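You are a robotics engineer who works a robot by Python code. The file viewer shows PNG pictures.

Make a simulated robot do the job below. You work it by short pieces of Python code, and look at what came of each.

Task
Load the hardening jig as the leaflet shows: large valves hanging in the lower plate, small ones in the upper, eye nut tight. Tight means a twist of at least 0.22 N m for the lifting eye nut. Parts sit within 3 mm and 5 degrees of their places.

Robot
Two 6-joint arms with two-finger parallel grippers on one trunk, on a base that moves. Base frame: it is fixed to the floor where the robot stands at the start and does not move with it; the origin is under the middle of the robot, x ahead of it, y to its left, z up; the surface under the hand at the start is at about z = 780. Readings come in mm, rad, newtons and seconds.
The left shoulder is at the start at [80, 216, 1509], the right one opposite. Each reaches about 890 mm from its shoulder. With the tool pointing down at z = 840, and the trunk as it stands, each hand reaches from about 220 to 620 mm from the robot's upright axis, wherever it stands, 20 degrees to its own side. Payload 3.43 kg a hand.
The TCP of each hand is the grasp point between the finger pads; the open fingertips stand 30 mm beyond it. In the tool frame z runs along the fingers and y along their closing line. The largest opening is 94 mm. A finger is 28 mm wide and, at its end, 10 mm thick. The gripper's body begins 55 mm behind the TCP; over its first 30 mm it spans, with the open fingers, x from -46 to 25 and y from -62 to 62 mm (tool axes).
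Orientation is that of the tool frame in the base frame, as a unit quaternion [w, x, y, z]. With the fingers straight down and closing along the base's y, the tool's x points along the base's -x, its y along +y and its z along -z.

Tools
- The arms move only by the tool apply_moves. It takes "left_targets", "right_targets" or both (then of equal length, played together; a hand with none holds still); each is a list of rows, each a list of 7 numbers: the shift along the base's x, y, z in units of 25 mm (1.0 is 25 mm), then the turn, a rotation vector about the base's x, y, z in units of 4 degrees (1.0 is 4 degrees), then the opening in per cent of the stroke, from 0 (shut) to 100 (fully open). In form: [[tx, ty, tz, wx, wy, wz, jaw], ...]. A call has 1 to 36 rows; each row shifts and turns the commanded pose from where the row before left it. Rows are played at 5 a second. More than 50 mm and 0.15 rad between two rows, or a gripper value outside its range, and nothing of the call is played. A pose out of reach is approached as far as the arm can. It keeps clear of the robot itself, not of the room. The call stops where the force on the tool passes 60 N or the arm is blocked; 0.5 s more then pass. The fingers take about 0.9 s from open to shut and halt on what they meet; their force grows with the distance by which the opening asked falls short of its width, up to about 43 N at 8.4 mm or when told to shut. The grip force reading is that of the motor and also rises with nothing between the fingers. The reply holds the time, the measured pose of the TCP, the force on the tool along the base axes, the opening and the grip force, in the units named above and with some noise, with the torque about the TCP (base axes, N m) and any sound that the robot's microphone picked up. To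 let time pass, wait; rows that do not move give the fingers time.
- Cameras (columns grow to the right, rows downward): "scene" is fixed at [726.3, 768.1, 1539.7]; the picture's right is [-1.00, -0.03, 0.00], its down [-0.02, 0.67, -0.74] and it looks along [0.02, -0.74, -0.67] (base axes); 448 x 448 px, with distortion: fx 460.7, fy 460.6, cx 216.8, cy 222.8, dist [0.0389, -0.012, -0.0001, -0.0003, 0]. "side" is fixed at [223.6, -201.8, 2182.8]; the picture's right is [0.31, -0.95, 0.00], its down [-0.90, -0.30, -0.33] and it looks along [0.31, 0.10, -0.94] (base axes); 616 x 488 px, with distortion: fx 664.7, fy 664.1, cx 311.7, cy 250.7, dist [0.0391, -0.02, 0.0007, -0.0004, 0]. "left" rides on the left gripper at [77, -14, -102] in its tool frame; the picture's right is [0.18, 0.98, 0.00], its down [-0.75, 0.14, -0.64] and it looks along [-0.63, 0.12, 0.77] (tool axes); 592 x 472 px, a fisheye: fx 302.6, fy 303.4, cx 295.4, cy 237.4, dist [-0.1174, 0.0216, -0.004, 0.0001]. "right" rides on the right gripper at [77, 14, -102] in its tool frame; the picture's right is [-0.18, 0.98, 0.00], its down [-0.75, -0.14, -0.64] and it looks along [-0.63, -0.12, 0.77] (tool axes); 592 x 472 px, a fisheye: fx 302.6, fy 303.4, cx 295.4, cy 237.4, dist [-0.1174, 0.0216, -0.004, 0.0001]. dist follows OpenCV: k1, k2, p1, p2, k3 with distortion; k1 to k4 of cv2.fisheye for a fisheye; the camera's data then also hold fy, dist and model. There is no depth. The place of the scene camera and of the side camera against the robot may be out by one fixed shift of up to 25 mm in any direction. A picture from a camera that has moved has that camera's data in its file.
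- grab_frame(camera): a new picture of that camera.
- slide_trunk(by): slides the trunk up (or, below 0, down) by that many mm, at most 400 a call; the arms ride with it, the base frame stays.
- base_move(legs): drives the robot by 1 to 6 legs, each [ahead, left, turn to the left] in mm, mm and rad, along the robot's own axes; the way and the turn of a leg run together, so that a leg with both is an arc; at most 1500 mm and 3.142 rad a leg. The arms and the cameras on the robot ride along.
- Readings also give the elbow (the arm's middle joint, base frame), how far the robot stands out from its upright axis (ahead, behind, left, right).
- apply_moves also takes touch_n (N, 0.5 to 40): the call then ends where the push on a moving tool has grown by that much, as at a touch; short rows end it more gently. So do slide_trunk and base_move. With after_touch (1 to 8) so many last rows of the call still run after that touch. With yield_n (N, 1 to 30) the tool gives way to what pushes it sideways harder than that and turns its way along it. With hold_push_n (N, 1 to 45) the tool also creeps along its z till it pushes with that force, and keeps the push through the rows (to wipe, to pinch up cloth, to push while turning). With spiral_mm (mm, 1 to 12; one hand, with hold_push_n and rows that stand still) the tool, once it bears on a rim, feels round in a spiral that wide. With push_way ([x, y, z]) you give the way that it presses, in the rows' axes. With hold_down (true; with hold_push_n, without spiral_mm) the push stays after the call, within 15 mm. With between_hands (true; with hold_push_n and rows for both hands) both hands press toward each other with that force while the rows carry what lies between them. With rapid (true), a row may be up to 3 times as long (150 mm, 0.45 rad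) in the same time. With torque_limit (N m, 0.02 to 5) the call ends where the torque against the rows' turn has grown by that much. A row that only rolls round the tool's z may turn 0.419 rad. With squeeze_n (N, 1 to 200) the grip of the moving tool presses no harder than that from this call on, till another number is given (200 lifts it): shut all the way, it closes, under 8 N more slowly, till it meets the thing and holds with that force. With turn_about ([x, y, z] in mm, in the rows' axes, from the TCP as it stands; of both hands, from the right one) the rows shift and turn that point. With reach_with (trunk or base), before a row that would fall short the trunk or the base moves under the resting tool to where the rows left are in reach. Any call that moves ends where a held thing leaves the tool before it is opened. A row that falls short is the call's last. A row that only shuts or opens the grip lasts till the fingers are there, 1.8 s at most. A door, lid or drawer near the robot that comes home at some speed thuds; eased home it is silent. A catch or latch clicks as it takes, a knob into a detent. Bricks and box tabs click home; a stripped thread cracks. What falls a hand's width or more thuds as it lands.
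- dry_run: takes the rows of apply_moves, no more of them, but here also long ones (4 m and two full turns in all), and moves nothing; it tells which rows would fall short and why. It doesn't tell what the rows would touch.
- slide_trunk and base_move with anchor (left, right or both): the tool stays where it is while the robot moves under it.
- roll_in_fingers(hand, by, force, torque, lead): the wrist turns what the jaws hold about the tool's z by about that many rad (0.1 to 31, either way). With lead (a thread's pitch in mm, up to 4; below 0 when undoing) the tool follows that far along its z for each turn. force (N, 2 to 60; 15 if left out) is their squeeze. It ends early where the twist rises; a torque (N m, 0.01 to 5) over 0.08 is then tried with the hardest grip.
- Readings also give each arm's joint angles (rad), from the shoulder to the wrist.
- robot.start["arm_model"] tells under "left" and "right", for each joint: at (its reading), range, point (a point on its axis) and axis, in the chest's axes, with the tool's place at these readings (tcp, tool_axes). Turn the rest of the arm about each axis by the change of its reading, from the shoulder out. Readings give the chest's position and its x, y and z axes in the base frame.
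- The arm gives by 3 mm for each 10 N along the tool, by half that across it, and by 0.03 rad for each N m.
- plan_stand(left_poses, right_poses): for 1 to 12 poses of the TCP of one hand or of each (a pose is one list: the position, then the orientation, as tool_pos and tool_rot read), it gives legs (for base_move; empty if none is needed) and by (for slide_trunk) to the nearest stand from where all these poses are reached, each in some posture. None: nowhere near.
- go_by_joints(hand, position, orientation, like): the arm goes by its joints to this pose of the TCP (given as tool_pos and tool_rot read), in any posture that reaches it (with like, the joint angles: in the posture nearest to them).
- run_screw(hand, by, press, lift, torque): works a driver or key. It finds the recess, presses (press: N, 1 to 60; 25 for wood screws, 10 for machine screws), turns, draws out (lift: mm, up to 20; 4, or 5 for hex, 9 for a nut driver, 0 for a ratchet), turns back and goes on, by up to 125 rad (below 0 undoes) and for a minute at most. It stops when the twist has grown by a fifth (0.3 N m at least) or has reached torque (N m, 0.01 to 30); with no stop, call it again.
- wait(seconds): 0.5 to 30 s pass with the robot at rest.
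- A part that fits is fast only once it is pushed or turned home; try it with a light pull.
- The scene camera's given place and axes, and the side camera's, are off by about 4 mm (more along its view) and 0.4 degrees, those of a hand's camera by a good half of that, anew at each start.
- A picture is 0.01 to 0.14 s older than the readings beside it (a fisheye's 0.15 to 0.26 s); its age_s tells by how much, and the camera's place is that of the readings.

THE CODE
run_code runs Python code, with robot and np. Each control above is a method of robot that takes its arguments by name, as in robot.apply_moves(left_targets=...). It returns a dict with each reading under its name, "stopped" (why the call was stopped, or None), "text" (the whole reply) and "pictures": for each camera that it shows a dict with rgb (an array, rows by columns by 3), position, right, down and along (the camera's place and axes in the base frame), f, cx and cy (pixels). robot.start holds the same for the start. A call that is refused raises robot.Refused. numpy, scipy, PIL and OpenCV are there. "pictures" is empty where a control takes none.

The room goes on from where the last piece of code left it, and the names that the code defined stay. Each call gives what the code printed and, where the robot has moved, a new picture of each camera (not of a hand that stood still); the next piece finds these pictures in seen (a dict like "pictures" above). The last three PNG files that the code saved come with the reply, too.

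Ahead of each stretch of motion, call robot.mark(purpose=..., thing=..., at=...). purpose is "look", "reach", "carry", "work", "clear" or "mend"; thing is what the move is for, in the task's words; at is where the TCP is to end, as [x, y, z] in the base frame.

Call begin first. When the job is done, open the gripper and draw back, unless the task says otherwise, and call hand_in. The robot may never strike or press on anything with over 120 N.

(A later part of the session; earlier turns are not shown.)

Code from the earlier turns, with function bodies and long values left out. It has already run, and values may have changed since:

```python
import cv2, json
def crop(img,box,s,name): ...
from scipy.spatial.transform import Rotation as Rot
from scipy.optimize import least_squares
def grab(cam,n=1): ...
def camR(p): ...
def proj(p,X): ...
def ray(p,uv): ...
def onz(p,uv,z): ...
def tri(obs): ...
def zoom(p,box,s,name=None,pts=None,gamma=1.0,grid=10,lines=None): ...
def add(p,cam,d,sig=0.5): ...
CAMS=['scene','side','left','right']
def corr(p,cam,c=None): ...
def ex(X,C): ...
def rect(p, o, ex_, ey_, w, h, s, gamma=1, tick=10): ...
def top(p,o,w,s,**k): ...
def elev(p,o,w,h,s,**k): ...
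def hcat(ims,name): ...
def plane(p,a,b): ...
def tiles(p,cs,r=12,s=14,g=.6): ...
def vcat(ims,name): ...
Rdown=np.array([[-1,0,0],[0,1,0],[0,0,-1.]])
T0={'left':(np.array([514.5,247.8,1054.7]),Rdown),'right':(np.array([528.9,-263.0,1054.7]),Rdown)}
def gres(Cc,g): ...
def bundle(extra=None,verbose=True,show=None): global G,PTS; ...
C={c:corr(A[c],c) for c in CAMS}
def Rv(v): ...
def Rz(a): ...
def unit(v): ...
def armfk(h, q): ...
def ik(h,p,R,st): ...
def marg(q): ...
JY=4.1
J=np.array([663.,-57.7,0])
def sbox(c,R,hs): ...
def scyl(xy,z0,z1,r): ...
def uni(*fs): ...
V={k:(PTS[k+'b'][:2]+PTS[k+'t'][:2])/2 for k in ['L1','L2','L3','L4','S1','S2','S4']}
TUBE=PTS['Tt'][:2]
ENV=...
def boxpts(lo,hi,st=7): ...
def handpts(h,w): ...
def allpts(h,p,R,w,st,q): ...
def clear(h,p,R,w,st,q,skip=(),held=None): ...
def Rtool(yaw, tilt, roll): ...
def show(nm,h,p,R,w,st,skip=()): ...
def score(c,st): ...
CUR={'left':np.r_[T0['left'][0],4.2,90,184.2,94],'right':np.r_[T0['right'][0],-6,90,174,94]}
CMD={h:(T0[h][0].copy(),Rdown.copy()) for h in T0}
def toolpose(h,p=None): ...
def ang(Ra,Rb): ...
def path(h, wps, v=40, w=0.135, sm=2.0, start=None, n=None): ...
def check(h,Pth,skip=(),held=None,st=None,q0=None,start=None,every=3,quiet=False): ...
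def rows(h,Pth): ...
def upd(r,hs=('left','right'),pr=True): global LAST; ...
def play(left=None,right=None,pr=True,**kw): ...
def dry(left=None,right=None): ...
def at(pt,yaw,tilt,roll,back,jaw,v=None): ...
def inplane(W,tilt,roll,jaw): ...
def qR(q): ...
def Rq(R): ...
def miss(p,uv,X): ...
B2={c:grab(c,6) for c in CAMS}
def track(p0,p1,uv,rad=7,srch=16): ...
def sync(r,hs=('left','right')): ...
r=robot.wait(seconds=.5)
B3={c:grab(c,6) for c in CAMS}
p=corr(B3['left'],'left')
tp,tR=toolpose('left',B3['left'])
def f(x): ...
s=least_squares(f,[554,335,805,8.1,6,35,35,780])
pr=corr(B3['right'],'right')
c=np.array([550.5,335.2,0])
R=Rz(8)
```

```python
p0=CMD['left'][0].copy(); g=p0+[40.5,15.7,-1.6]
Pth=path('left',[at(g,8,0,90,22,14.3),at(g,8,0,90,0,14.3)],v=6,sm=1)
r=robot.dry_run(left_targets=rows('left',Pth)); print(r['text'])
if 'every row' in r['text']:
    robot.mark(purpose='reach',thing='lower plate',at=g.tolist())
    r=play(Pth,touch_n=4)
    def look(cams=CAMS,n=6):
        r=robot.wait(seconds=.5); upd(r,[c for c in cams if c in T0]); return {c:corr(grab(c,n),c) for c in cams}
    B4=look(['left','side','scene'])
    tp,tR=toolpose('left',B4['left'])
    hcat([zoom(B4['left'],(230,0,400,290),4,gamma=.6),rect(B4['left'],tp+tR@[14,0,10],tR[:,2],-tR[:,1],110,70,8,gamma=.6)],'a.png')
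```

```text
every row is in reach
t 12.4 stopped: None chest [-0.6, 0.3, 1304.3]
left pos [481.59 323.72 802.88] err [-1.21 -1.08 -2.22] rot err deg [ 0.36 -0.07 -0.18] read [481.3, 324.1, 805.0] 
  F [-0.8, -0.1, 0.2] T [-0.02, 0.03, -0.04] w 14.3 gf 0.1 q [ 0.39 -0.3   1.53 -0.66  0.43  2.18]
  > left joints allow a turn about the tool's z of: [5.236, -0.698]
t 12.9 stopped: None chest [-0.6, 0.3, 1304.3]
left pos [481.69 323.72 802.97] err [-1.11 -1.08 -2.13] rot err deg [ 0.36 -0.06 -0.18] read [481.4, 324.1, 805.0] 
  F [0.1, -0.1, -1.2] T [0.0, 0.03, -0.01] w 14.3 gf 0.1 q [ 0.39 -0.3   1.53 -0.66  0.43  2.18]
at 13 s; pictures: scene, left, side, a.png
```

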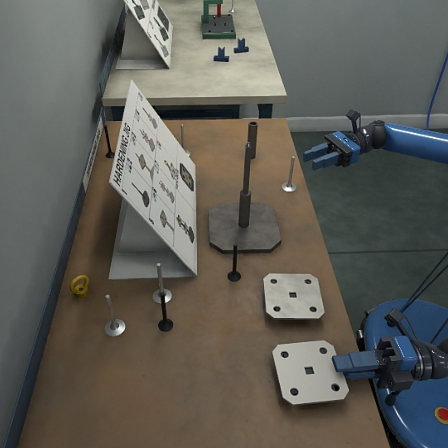

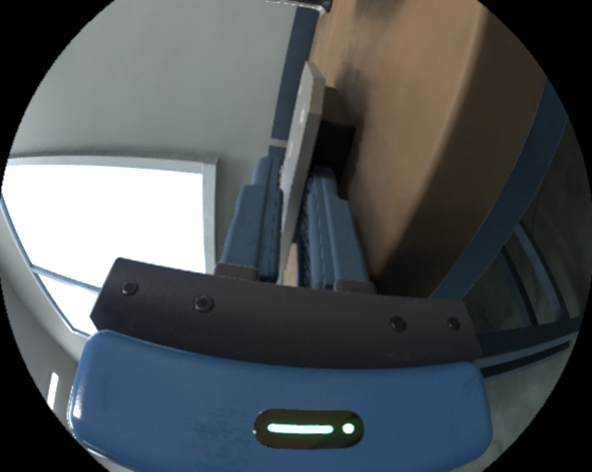

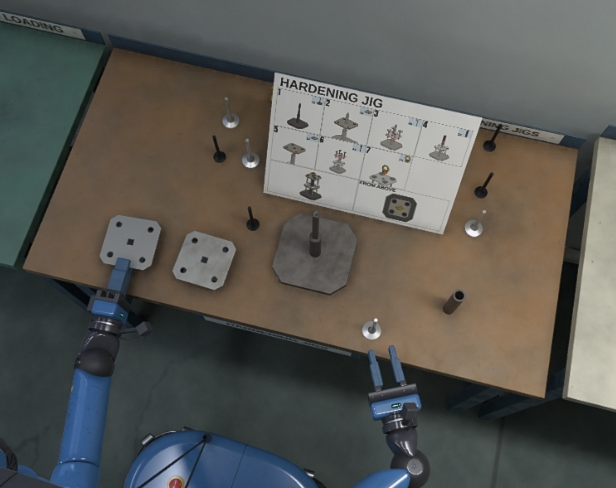

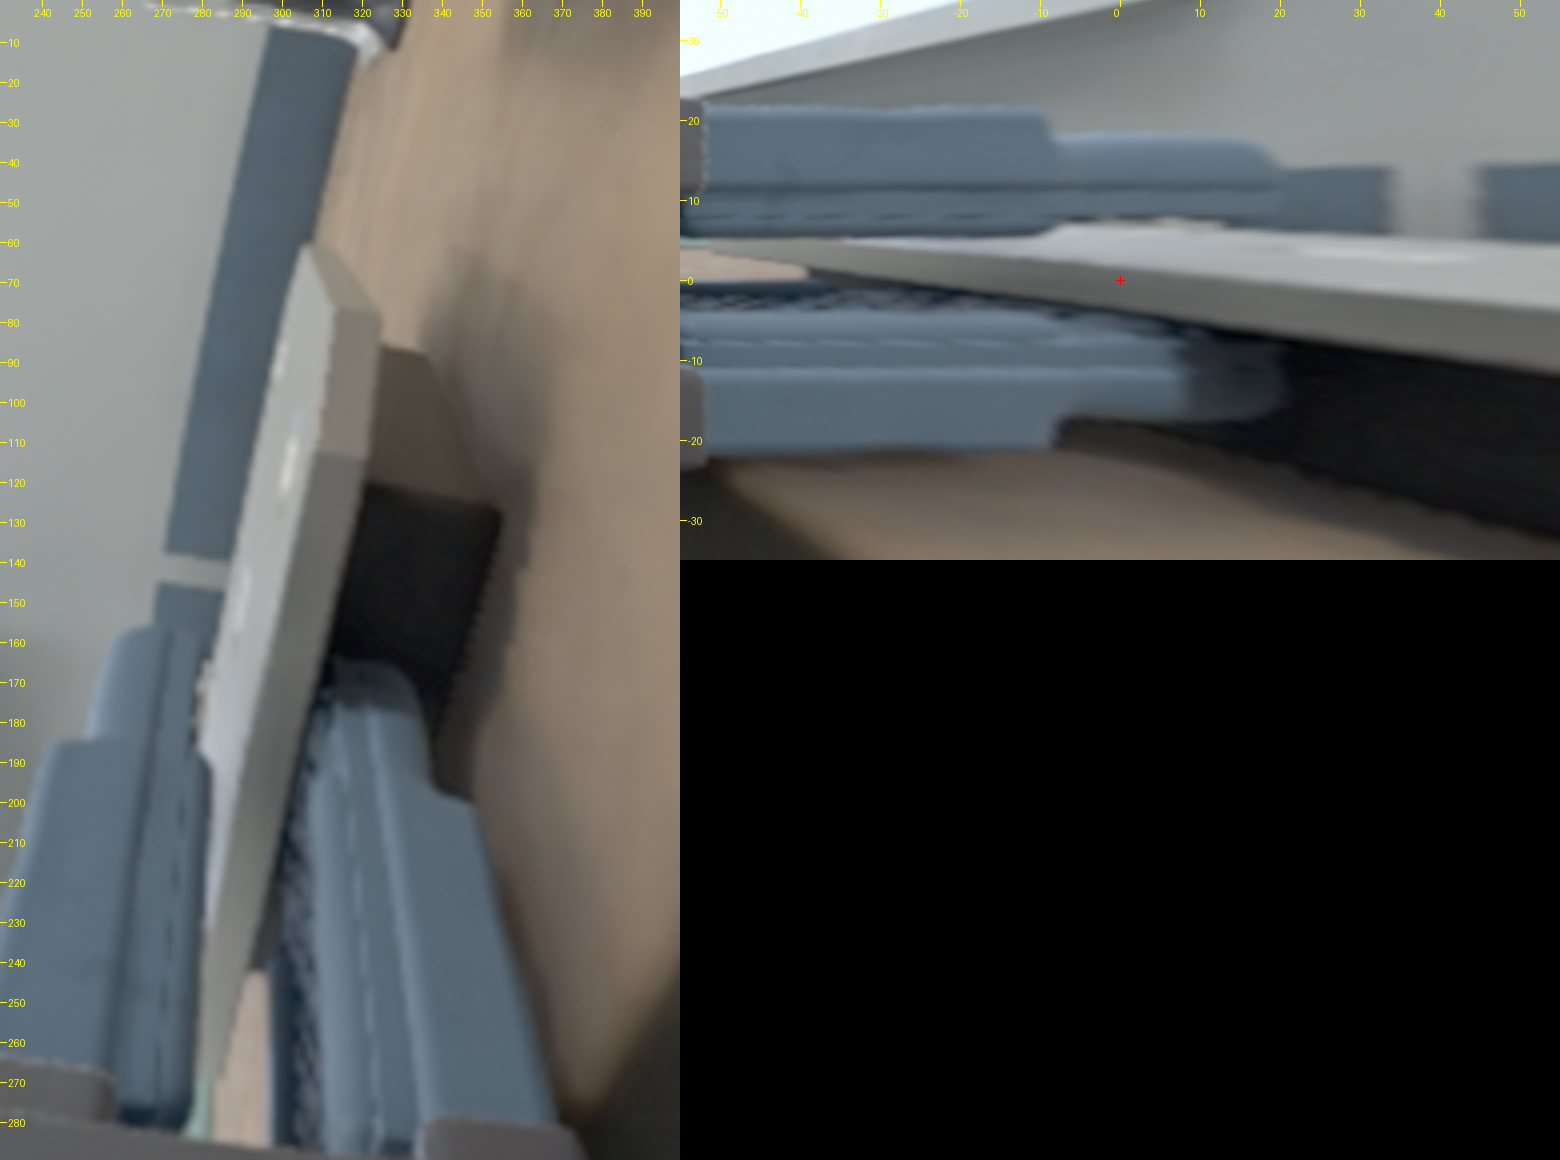

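```python
def toolcam(h,p):
    q=dict(p); q.pop('raw',None); q['position']=Rdown.T@(C[h]['position']-T0[h][0]); q['right'],q['down'],q['along']=camR(C[h])@Rdown; return q
pt=toolcam('left',B4['left'])
Rp0=Rtool(0,0,90).T
uv3=np.array([(304.5,108.3),(314,109.7),(308.7,81),(316.8,82.8),(303,65),(280.5,236),(287.5,236),(341.3,119.5),(329,88.3)])
uv4=np.array([(307.5,112.3),(321.5,114.3),(313.3,76.2),(325,78.3),(305.8,60),(278,269),(286,269),(355,127.5),(336.8,87.5)])
def f(x):
    t=x[12]/2; M=np.array([(-58,-44,t),(-58,-44,-t),(-44,-58,t),(-44,-58,-t),(44,-58,t),(-58,44,t),(-58,44,-t),(-x[13],-x[14],x[15]),(x[16],-x[17],x[15])]); r=[]
    for i,uv in enumerate((uv3,uv4)):
        y=x[6*i:6*i+6]; r+=list((proj(pt,(y[:3]+M@Rv(np.radians(y[3:])).T)@Rp0.T)-uv).ravel()/.5)
    return np.r_[r,(x[3:6]-[-.8,-.4,-.3])/.3,(x[9:12]-[-.35,0.1,.2])/.3]
s=least_squares(f,[113,9,-4,0,0,0,71,0,-2,0,0,0,5,38,38,-22,38,38]); print(s.x,s.fun)
```

```text
[113.32   9.68  -3.33  -0.94  -0.53  -0.11  74.31   1.17  -2.39  -0.79  -0.1    0.14   5.08  47.    38.37 -20.34  25.6   43.72] [ 0.27  0.42  0.19  0.86 -0.99 -0.56  0.63 -0.98  0.41  0.12 -0.61 -1.19  0.42  0.73 -0.27  0.53  0.02 -0.11  2.01 -0.   -0.96  0.56 -0.29 -0.29
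 -0.59 -0.06  0.56  0.28 -1.59 -1.18  0.58  1.1   0.21 -0.41 -0.01  0.1  -0.48 -0.42  0.62 -1.46 -0.66 -0.19]
at 13 s; pictures: none, as the robot has not moved
```

```python
def rel(h,d=(0,0,0),fwd=0,jaw=None,dang=(0,0,0),base=None,v=None):
    x=np.array(CUR[h] if base is None else base[:7],float).copy(); x[:3]+=np.array(d)+fwd*Rtool(*x[3:6])[:,2]; x[3:6]+=dang
    if jaw is not None: x[6]=jaw
    return np.r_[x,v] if v else x
a=rel('left',(0,0,-.6),3.5)
r=play(path('left',[a],v=2,sm=0),touch_n=3)
if not r['stopped']:
    b=rel('left',(0,0,-1.2),jaw=0)
    r=play(np.array([b,b,b]))
    print(r['left_force'])
```

```text
t 14.2 stopped: stopped in row 2 (left hand): the force on the tool changed by as much as was asked; the commanded pose now lies on the row's line, as far along as the tool got chest [-0.6, 0.3, 1304.3]
left pos [483.77 325.63 802.09] err [0. 0. 0.] rot err deg [0. 0. 0.] read [486.1, 326.8, 804.2] 
  F [-0.6, 0.3, -1.1] T [0.01, 0.05, -0.03] w 14.3 gf 0.4 q [ 0.39 -0.29  1.52 -0.66  0.43  2.18]
  > left joints allow a turn about the tool's z of: [5.236, -0.873]
  > stopped in row 2 (left hand): the force on the tool changed by as much as was asked; the commanded pose now lies on the row's line, as far along as the tool got
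at 14 s; pictures: scene, side
```

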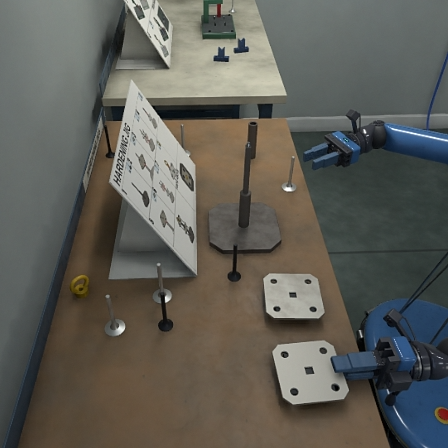

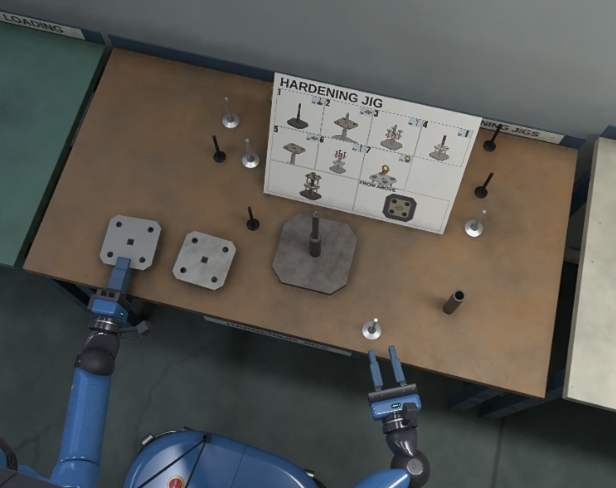

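```python
def play(left=None,right=None,pr=True,**kw):
    Ps={h:np.array(Pp) for h,Pp in(('left',left),('right',right)) if Pp is not None}; N=max(len(x) for x in Ps.values())
    Ps={h:np.r_[x,np.repeat(x[-1:],N-len(x),0)] for h,x in Ps.items()}
    k=int(np.ceil(N/36)); cuts=np.linspace(0,N,k+1).round().astype(int)
    for i0,i1 in zip(cuts[:-1],cuts[1:]):
        args={h+'_targets':rows(h,x[i0:i1]) for h,x in Ps.items()}
        d=robot.dry_run(**args)['text']
        if 'every row is in reach' not in d: raise RuntimeError(d)
        r=robot.apply_moves(**args,**kw)
        short='out of reach' in r['text']
        for h,x in Ps.items():
            if r['stopped'] or short:
                p,R=toolpose(h); p=(p+r[h+'_tool_pos'])/2; L=np.r_[[CUR[h]],x[i0:i1]]; t=np.linspace(0,len(L)-1,30*len(L))
                F=np.stack([np.interp(t,np.arange(len(L)),L[:,i]) for i in range(7)],1)
                CUR[h]=F[np.argmin([np.linalg.norm(b[:3]-p)+100*ang(R,Rtool(*b[3:6])) for b in F])].copy()
            else: CUR[h]=x[i1-1].copy()
            CMD[h]=(CUR[h][:3].copy(),Rtool(*CUR[h][3:6]))
        if r['stopped'] or short: break
    upd(r,list(Ps),pr); return r
b=rel('left',(0,0,-1.0),-.3,jaw=0)
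r=play(np.array([b,b,b]))
if r['left_finger_force']>20 and r['left_grip_width']>1:
    robot.mark(purpose='carry',thing='lower plate',at=[592,-63,896])
    r=play(path('left',[rel('left',(0,-3,14))],v=5,sm=1))
    B5=look(['left','side','scene'])
    zoom(B5['left'],(230,0,400,290),4,'a.png',gamma=.6)
```

```text
t 15.2 stopped: None chest [-0.4, 0.4, 1304.3]
left pos [482.91 325.79 801.82] err [-0.57  0.21  0.73] rot err deg [ 0.04  0.03 -0.21] read [484.4, 326.4, 804.4] 
  F [-0.4, 0.0, 0.7] T [0.11, 0.03, 0.01] w 6.0 gf 43.1 q [ 0.39 -0.29  1.52 -0.66  0.42  2.19]
  > left joints allow a turn about the tool's z of: [5.236, -0.873]
t 16.6 stopped: None chest [0.1, 0.5, 1304.1]
left pos [484.86 322.09 816.51] err [ 1.38 -0.49  1.42] rot err deg [-0.41  0.48 -0.13] read [485.2, 322.0, 818.0] 
  F [-1.3, 0.0, -6.0] T [-0.07, 0.41, 0.02] w 6.0 gf 42.6 q [ 0.37 -0.31  1.59 -0.7   0.37  2.24]
  > left joints allow a turn about the tool's z of: [5.236, -0.698]
t 17.1 stopped: None chest [-0.0, 0.4, 1304.1]
left pos [484.79 321.97 816.56] err [ 1.32 -0.62  1.47] rot err deg [-0.38  0.47 -0.15] read [485.2, 321.9, 818.0] 
  F [-0.2, -0.6, -5.4] T [-0.09, 0.41, -0.02] w 6.0 gf 43.1 q [ 0.37 -0.31  1.59 -0.7   0.37  2.24]
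at 17 s; pictures: scene, left, side, a.png
```

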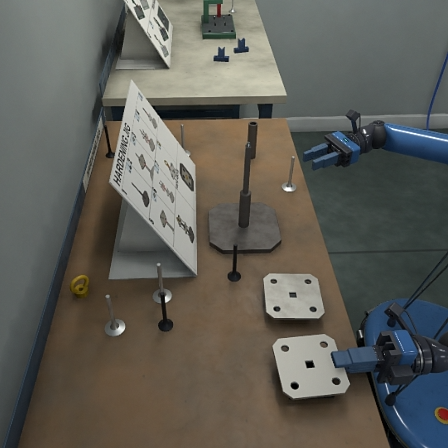

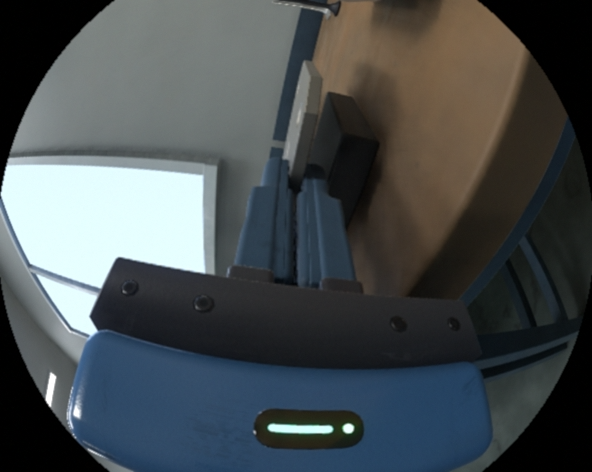

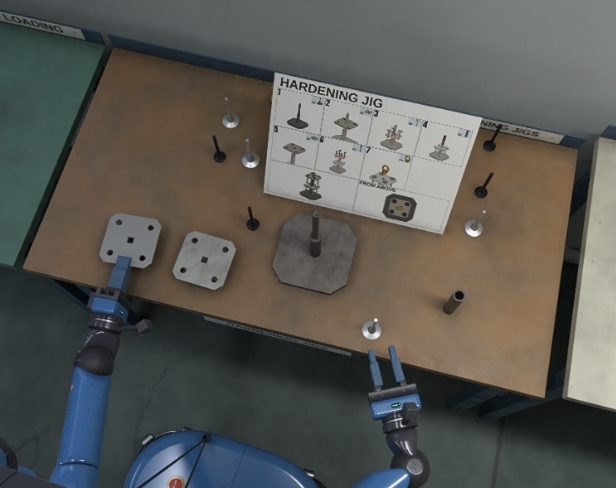

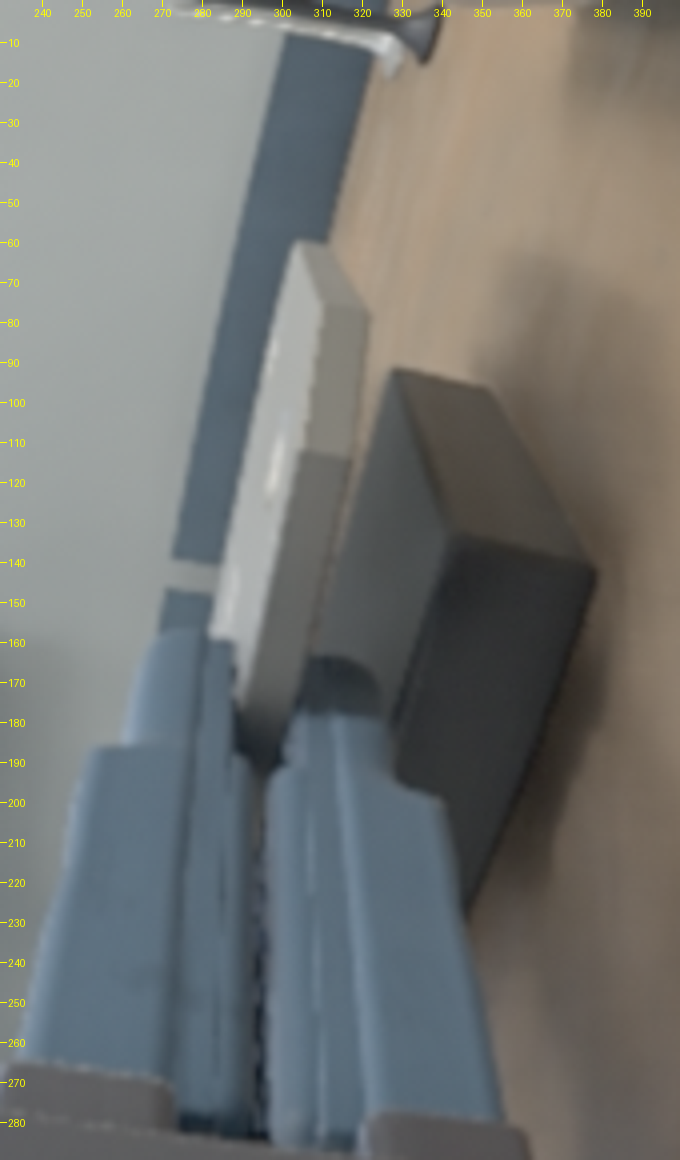

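```python
heldP=boxpts((-58,-4,13),(58,4,129),8)
del ENV['B']
tg=at(J+[0,0,1037],JY,-1,90,71,0)
Pth=path('left',[[497,215,862,8,-1,90,0,26],[515,30,1025,6,-1,90,0],[545,-20,1046,5,-1,90,0,25],tg+[18]],v=36,sm=3)
check('left',Pth,held=heldP,every=2); dry(Pth)
```

```text
0 [484 318 817   8   0  90   0] [ 0.35 -0.31  1.58 -0.62  0.37  2.16]
2 [488 288 830   8   0  90   0] [ 0.21 -0.34  1.64 -0.25  0.29  1.81]
4 [494 242 850   8  -1  90   0] [-0.01 -0.36  1.71  0.58  0.27  1.  ]
6 [499 194 882   8  -1  90   0] [-0.23 -0.35  1.81  1.23  0.38  0.36]
8 [504 142 927   7  -1  90   0] [-0.42 -0.31  1.92  1.6   0.55 -0.04]
10 [509  89 973   7  -1  90   0] [-0.59 -0.23  2.    1.77  0.72 -0.28]
12 [ 517   39 1015    6   -1   90    0] [-0.7  -0.12  2.03  1.86  0.86 -0.44]
14 [ 535   -3 1038    5   -1   90    0] [-0.76  0.01  1.97  1.89  0.91 -0.51]
16 [ 560  -33 1043    5   -1   90    0] [-0.77  0.11  1.86  1.88  0.91 -0.51]
18 [ 583  -55 1038    4   -1   90    0] [-0.76  0.19  1.75  1.86  0.89 -0.46]
20 [ 592  -63 1036    4   -1   90    0] [-0.76  0.22  1.7   1.85  0.88 -0.44]
left 21 rows; joint margin 0.54 max dq 0.43 closest [(7, 'post', 'held', 19), (8, 'rB', 'fing', 0), (15, 'table', 'body', 2), (23, 'A', 'held', 2), (38, 'rA', 'held', 3)]
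every row is in reach
at 17 s; pictures: scene, side
```

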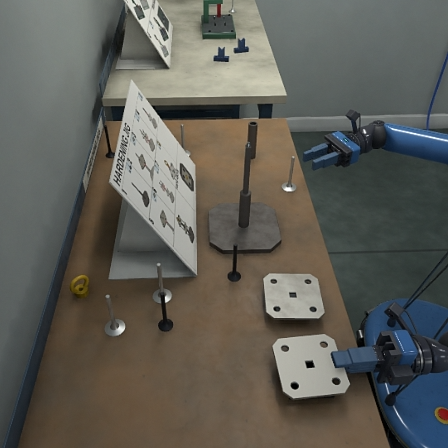

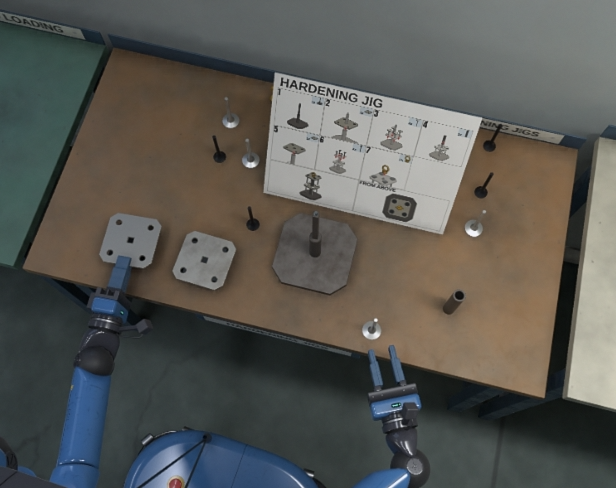

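```python
Pth=path('left',[[497,215,862,8,-1,90,0,19],[515,30,1025,6,-1,90,0],[545,-20,1046,5,-1,90,0,25],tg+[18]],v=33,sm=3)
r=play(Pth,pr=False); print(r['stopped'])
B6=look(['left','side','scene'])
hcat([zoom(B6['side'],(265,165,365,275),8,gamma=.7),zoom(B6['scene'],(200,100,300,200),8,gamma=.7)],'a.png')
zoom(B6['left'],(250,30,420,200),6,'b.png',gamma=.6)
```

```text
None
t 22.8 stopped: None chest [1.5, 0.4, 1302.9]
left pos [ 592.78  -63.37 1035.3 ] err [ 0.59 -0.59 -0.46] rot err deg [-0.16  0.27 -0.07] read [594.4, -62.5, 1037.0] 
  F [-0.1, 0.5, -5.5] T [-0.01, 0.38, -0.02] w 6.0 gf 43.1 q [-0.76  0.22  1.71  1.87  0.88 -0.46]
at 23 s; pictures: scene, left, side, a.png, b.png
```

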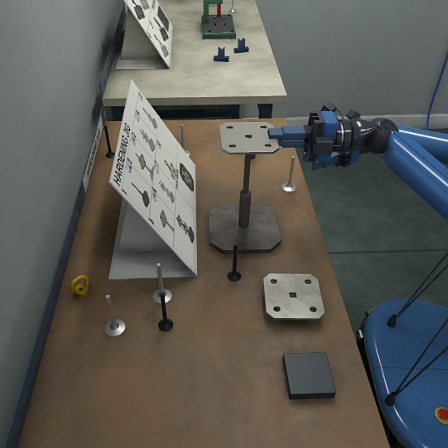

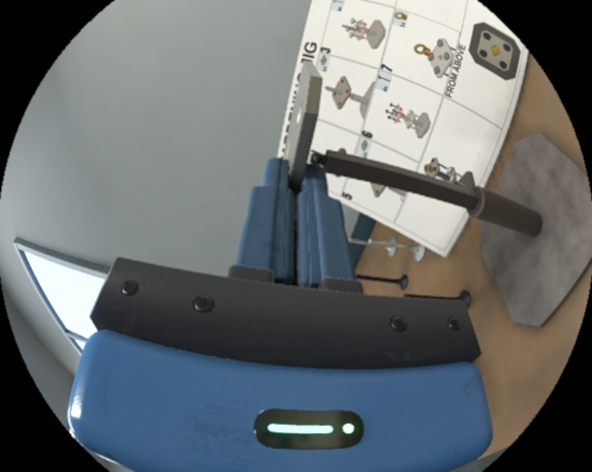

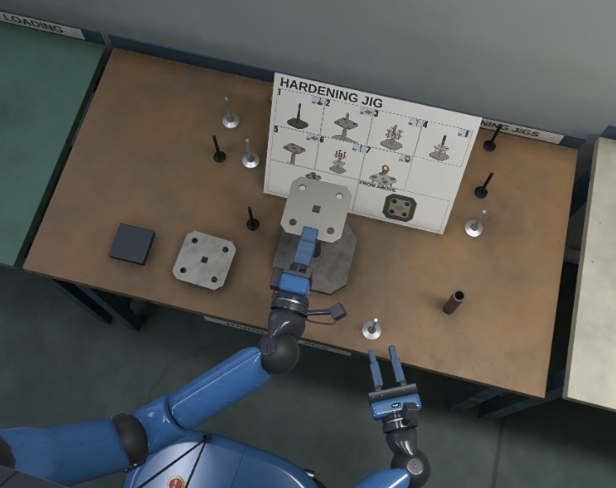

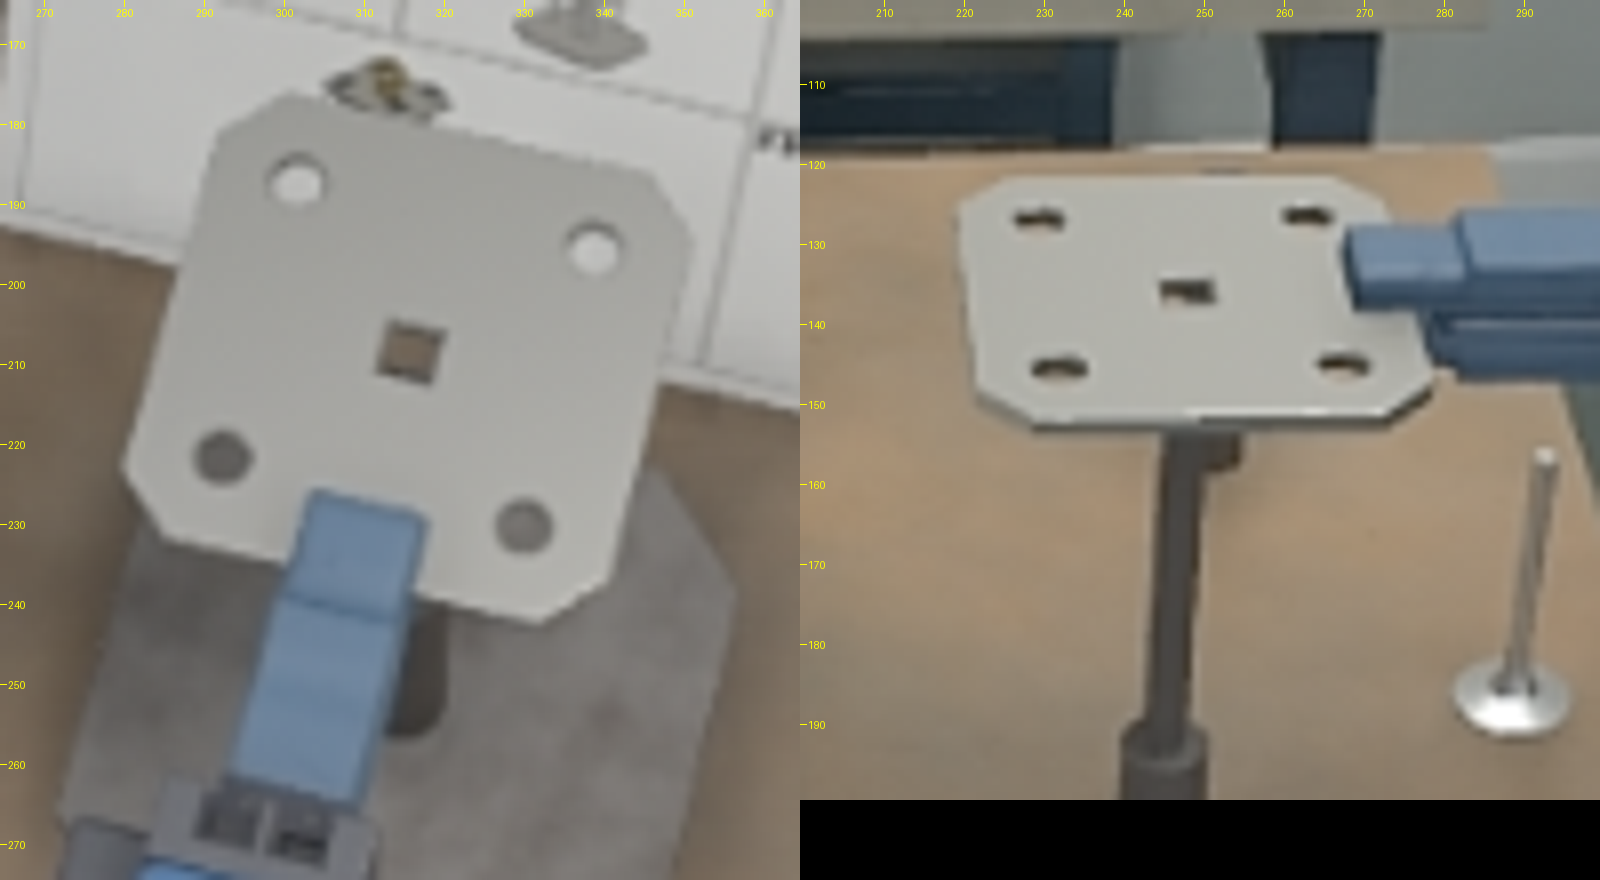

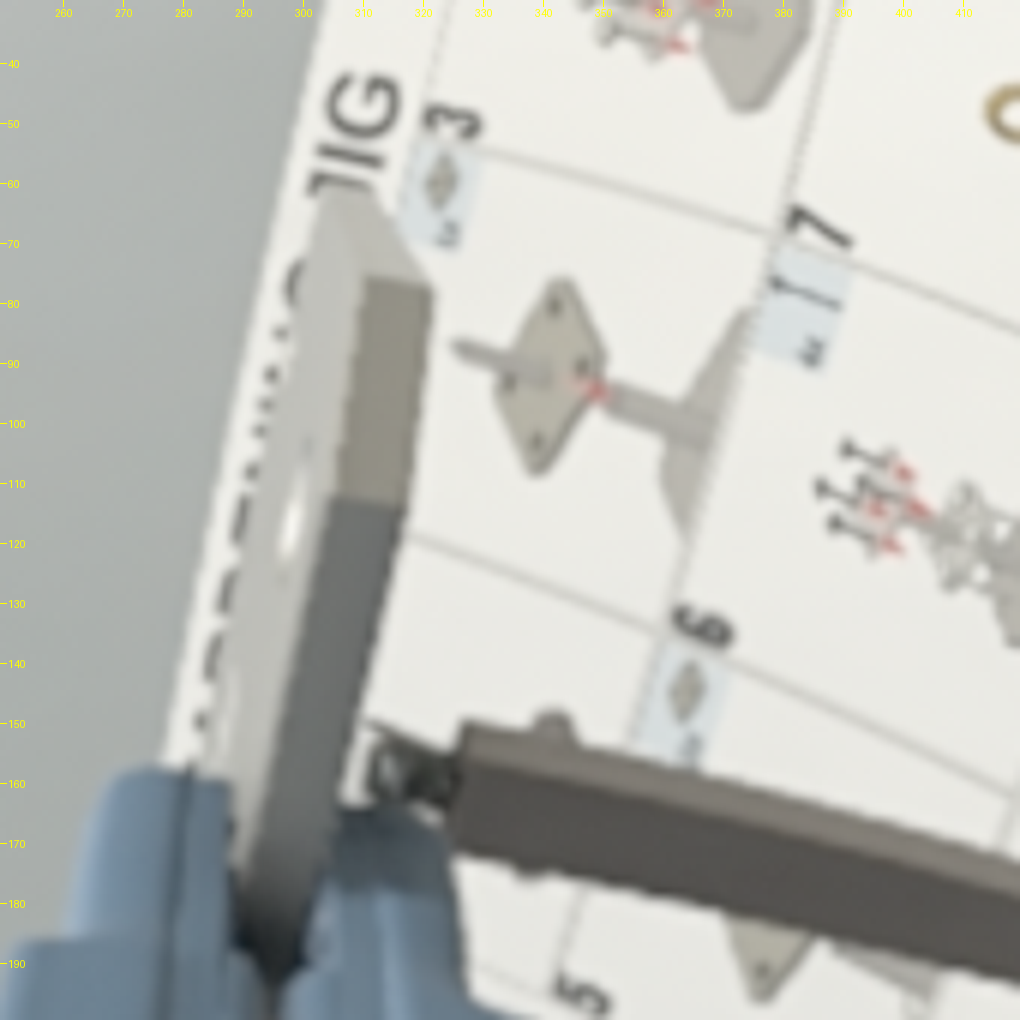

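```python
PM=dict(fl=(36,36,0),fr=(36,-36,0),nl=(-36,36,0),nr=(-36,-36,0),c=(0,0,0))
def fitplate(obs,x0):
    def f(x):
        R=Rv(np.radians([x[3],x[4],0]))@Rz(x[5])
        return np.concatenate([(proj(p,x[:3]+np.array([PM[k] for k in o])@R.T)-np.array(list(o.values()))).ravel() for p,o in obs])
    s=least_squares(f,x0); print('plate',s.x,'rms',np.sqrt(np.mean(s.fun**2))); return s.x
x=fitplate([(B6['side'],dict(fl=(301.6,187.1),fr=(338.75,195.5),nl=(292.4,221.6),nr=(330,230.25),c=(315.9,208.5))),(B6['scene'],dict(fr=(229.4,127),nr=(263,126.6),c=(247.9,136.1),fl=(231.9,145.6),nl=(267.4,145.1)))],[663,-58,1040,0,0,4])
def profile(p,xy,z0,z1,hw=16):
    d=np.r_[xy[:2],0]-p['position']; d[2]=0; d=unit(d); e=np.cross(d,[0,0,1]); a=np.arange(-hw,hw+.01,.1); zs=np.linspace(z0,z1,40)
    X=np.r_[xy[:2],0]+a[None,:,None]*e+zs[:,None,None]*np.array([0,0,1.])
    uv=proj(p,X.reshape(-1,3)).reshape(len(zs),-1,2).astype(np.float32)
    return a,cv2.remap(p['rgbf'].astype(np.float32),uv[...,0],uv[...,1],cv2.INTER_CUBIC).mean(0),e
def edges(p,xy,z0,z1,half,tol=3):
    a,I,e=profile(p,xy,z0,z1,half+tol+2); g=np.linalg.norm(np.gradient(cv2.GaussianBlur(I,(1,15),0),axis=0),axis=1); out=[]
    for sgn in(-1,1):
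        m=np.abs(a-sgn*half)<tol; gg=g[m]; w=np.maximum(gg-.6*gg.max(),0); out.append((a[m]*w).sum()/w.sum())
    return round(np.mean(out),2),round(out[1]-out[0],2),e[:2]
for nm,p,zz in [('scene',C['scene'],(905,975)),('scene',C['scene'],(955,980)),('side',C['side'],(920,1000)),('side',C['side'],(975,1005)),('L0',C['left'],(930,985)),('R0',C['right'],(920,1005)),('R2',corr(B2['right'],'right'),(950,1005)),('R3',corr(B3['right'],'right'),(900,940)),('L6',B6['left'],(950,1005))]:
    print(nm,edges(p,J,*zz,7))
hcat([top(C['side'],J+[0,0,1016],40,15,gamma=.7,tick=5),top(B6['side'],J+[0,0,x[2]],40,15,gamma=.7,tick=5),elev(B6['left'],J+[0,0,1020],30,40,15,gamma=.6,tick=5)],'a.png')
```

```text
plate [ 664.05  -57.45 1040.38   -0.03   -0.61    4.52] rms 0.11352202092728964
scene (np.float64(0.39), np.float64(12.77), array([-1.  ,  0.06]))
scene (np.float64(0.35), np.float64(12.85), array([-1.  ,  0.06]))
side (np.float64(-0.48), np.float64(12.89), array([ 0.29, -0.96]))
side (np.float64(-0.46), np.float64(12.66), array([ 0.29, -0.96]))
L0 (np.float64(-0.98), np.float64(14.85), array([-0.8, -0.6]))
R0 (np.float64(-0.34), np.float64(15.51), array([ 0.67, -0.75]))
R2 (np.float64(0.28), np.float64(15.26), array([ 0.7 , -0.71]))
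R3 (np.float64(0.4), np.float64(15.59), array([ 0.7 , -0.71]))
L6 (np.float64(-0.38), np.float64(14.76), array([ 0.47, -0.88]))
at 23 s; pictures: a.png
```

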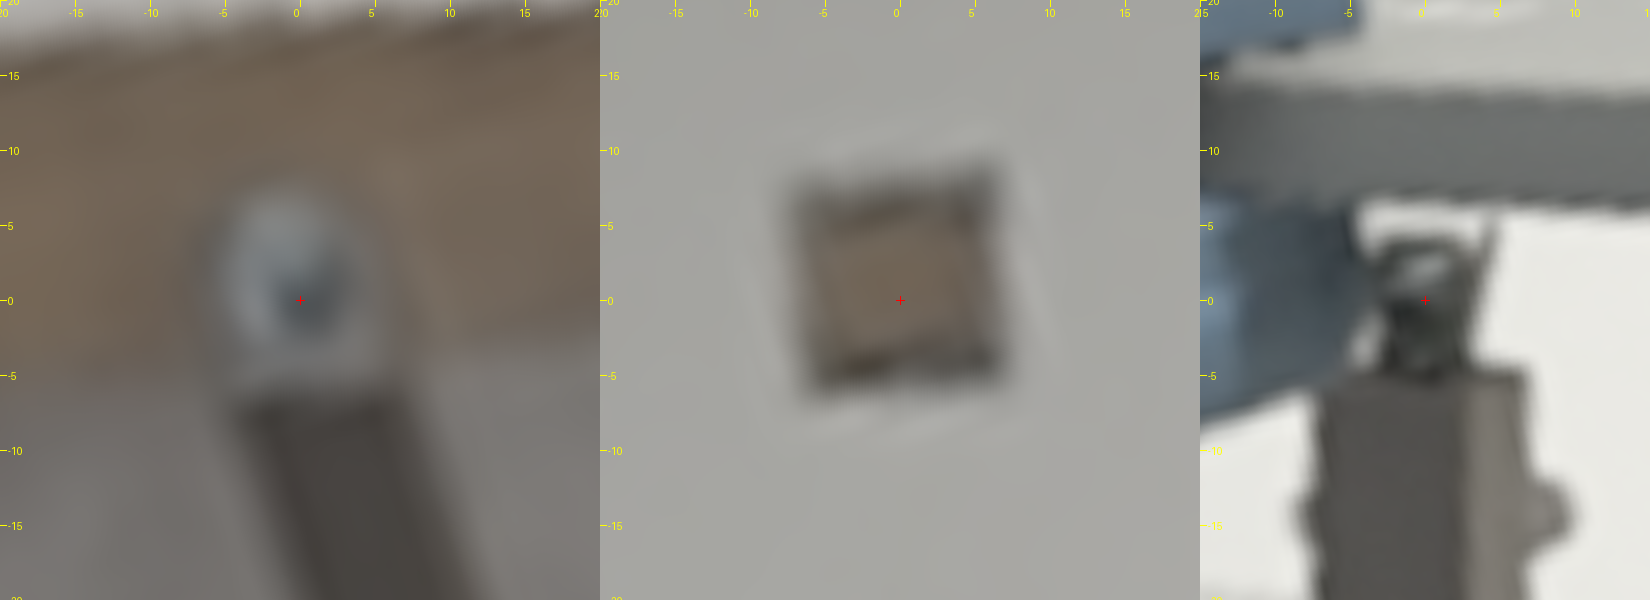

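```python
J=np.array([662.65,-57.3,0])
a=rel('left',(-1.4,.15,-9),dang=(0,.5,0)); b=rel('left',(0,0,-22),base=a)
r=play(path('left',[a,b],v=3,sm=1),touch_n=4)
```

```text
t 26.4 stopped: None chest [2.1, 0.3, 1302.9]
left pos [ 591.57  -63.86 1005.05] err [ 0.78 -1.23  0.29] rot err deg [-0.21  0.32 -0.23] read [592.4, -62.2, 1006.1] 
  F [3.9, -1.2, -5.9] T [-0.03, 0.47, -0.04] w 6.0 gf 43.0 q [-0.76  0.2   1.65  1.81  0.86 -0.36]
  > left joints allow a turn about the tool's z of: [2.618, -3.316]
at 26 s; pictures: scene, left, side
```

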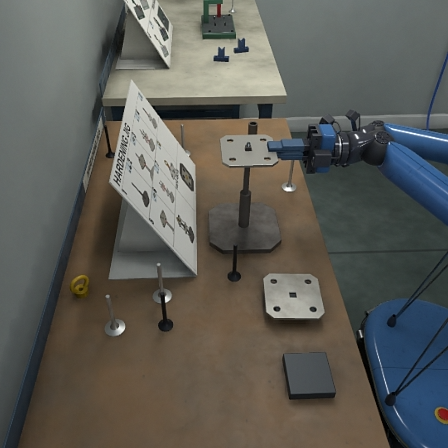

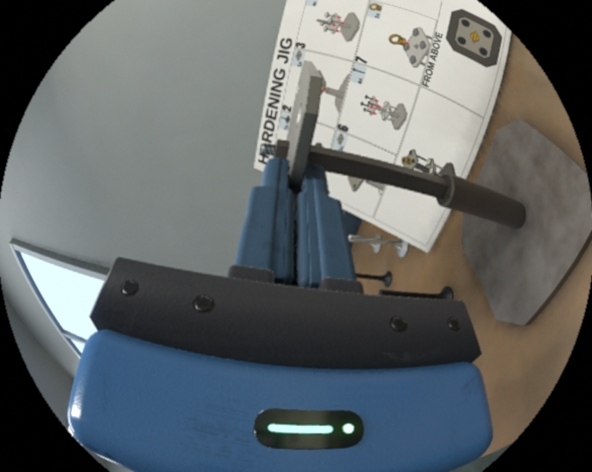

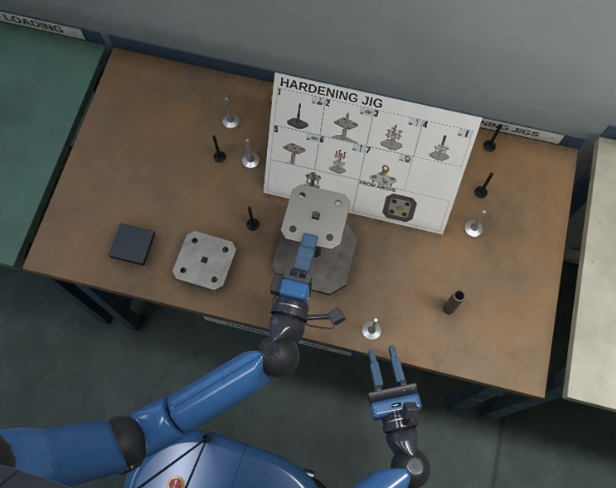

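```python
a=rel('left',(1.3,-.2,-5)); b=rel('left',(0,0,-50),base=a)
r=play(path('left',[a,b],v=5,sm=0),touch_n=6)
if not r['stopped']:
    F=np.array(r['left_force']); d=np.clip(F[:2]*[.25,.15],-1.2,1.2)
    a=rel('left',(d[0],d[1],-48)); b=rel('left',(0,0,-10),base=a,v=2)
    r=play(path('left',[a,b],v=5,sm=0),touch_n=5)
```

```text
t 28.2 stopped: stopped in row 7 (left hand): the force on the tool changed by as much as was asked; the commanded pose now lies on the row's line, as far along as the tool got chest [1.6, 0.5, 1302.9]
left pos [591.88 -64.38 984.08] err [-0.22 -1.55 -0.64] rot err deg [-0.17  0.21 -0.01] read [592.4, -62.8, 985.4] 
  F [-0.4, 0.8, -5.5] T [-0.04, 0.41, 0.08] w 6.0 gf 42.7 q [-0.76  0.2   1.58  1.75  0.85 -0.27]
  > left joints allow a turn about the tool's z of: [2.618, -3.142]
  > stopped in row 7 (left hand): the force on the tool changed by as much as was asked; the commanded pose now lies on the row's line, as far along as the tool got
at 28 s; pictures: scene, left, side
```

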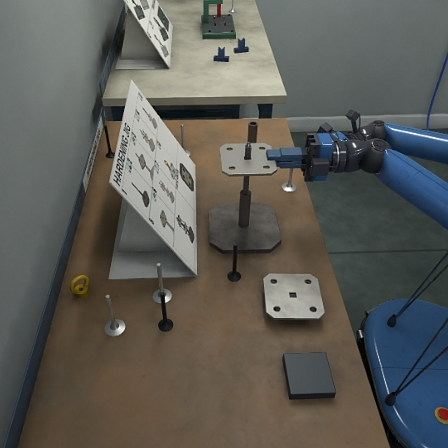

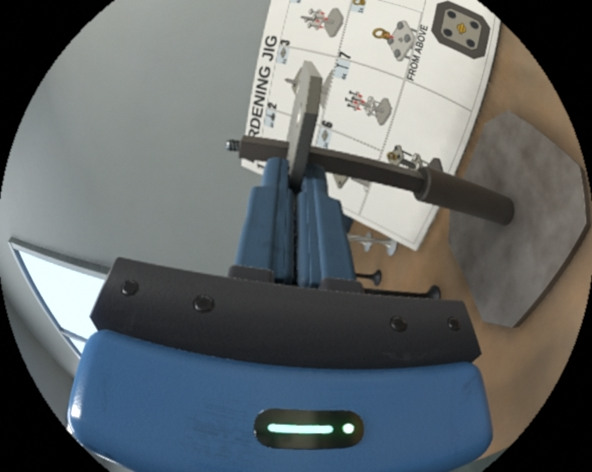

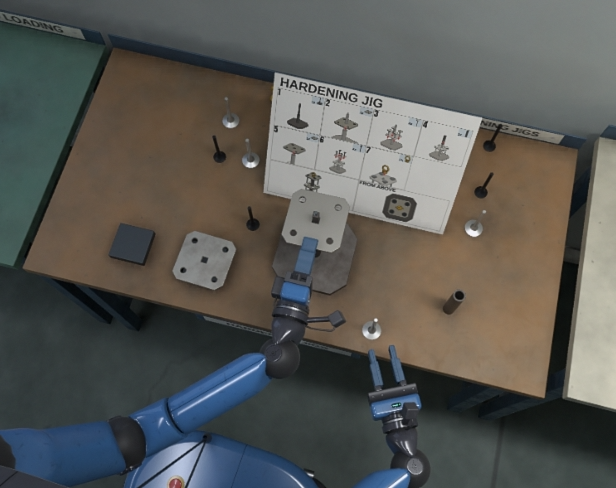

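```python
a=rel('left',(0,0,-83)); b=rel('left',(0,0,-10),base=a,v=1.5)
r=play(path('left',[a,b],v=4.5,sm=0),touch_n=7)
```

```text
t 34.2 stopped: stopped in row 26 (left hand): the force on the tool changed by as much as was asked; the commanded pose now lies on the row's line, as far along as the tool got chest [0.8, -1.2, 1302.8]
left pos [592.2  -64.14 894.69] err [ 0.11 -1.32 -1.07] rot err deg [-0.07 -0.72 -0.01] read [593.6, -62.9, 896.8] 
  F [-0.7, 0.3, -0.8] T [-0.02, 0.12, 0.01] w 6.0 gf 42.9 q [-0.76  0.21  1.27  1.46  0.84  0.14]
  > left joints allow a turn about the tool's z of: [3.142, -2.793]
  > stopped in row 26 (left hand): the force on the tool changed by as much as was asked; the commanded pose now lies on the row's line, as far along as the tool got
at 34 s; pictures: scene, left, side
```

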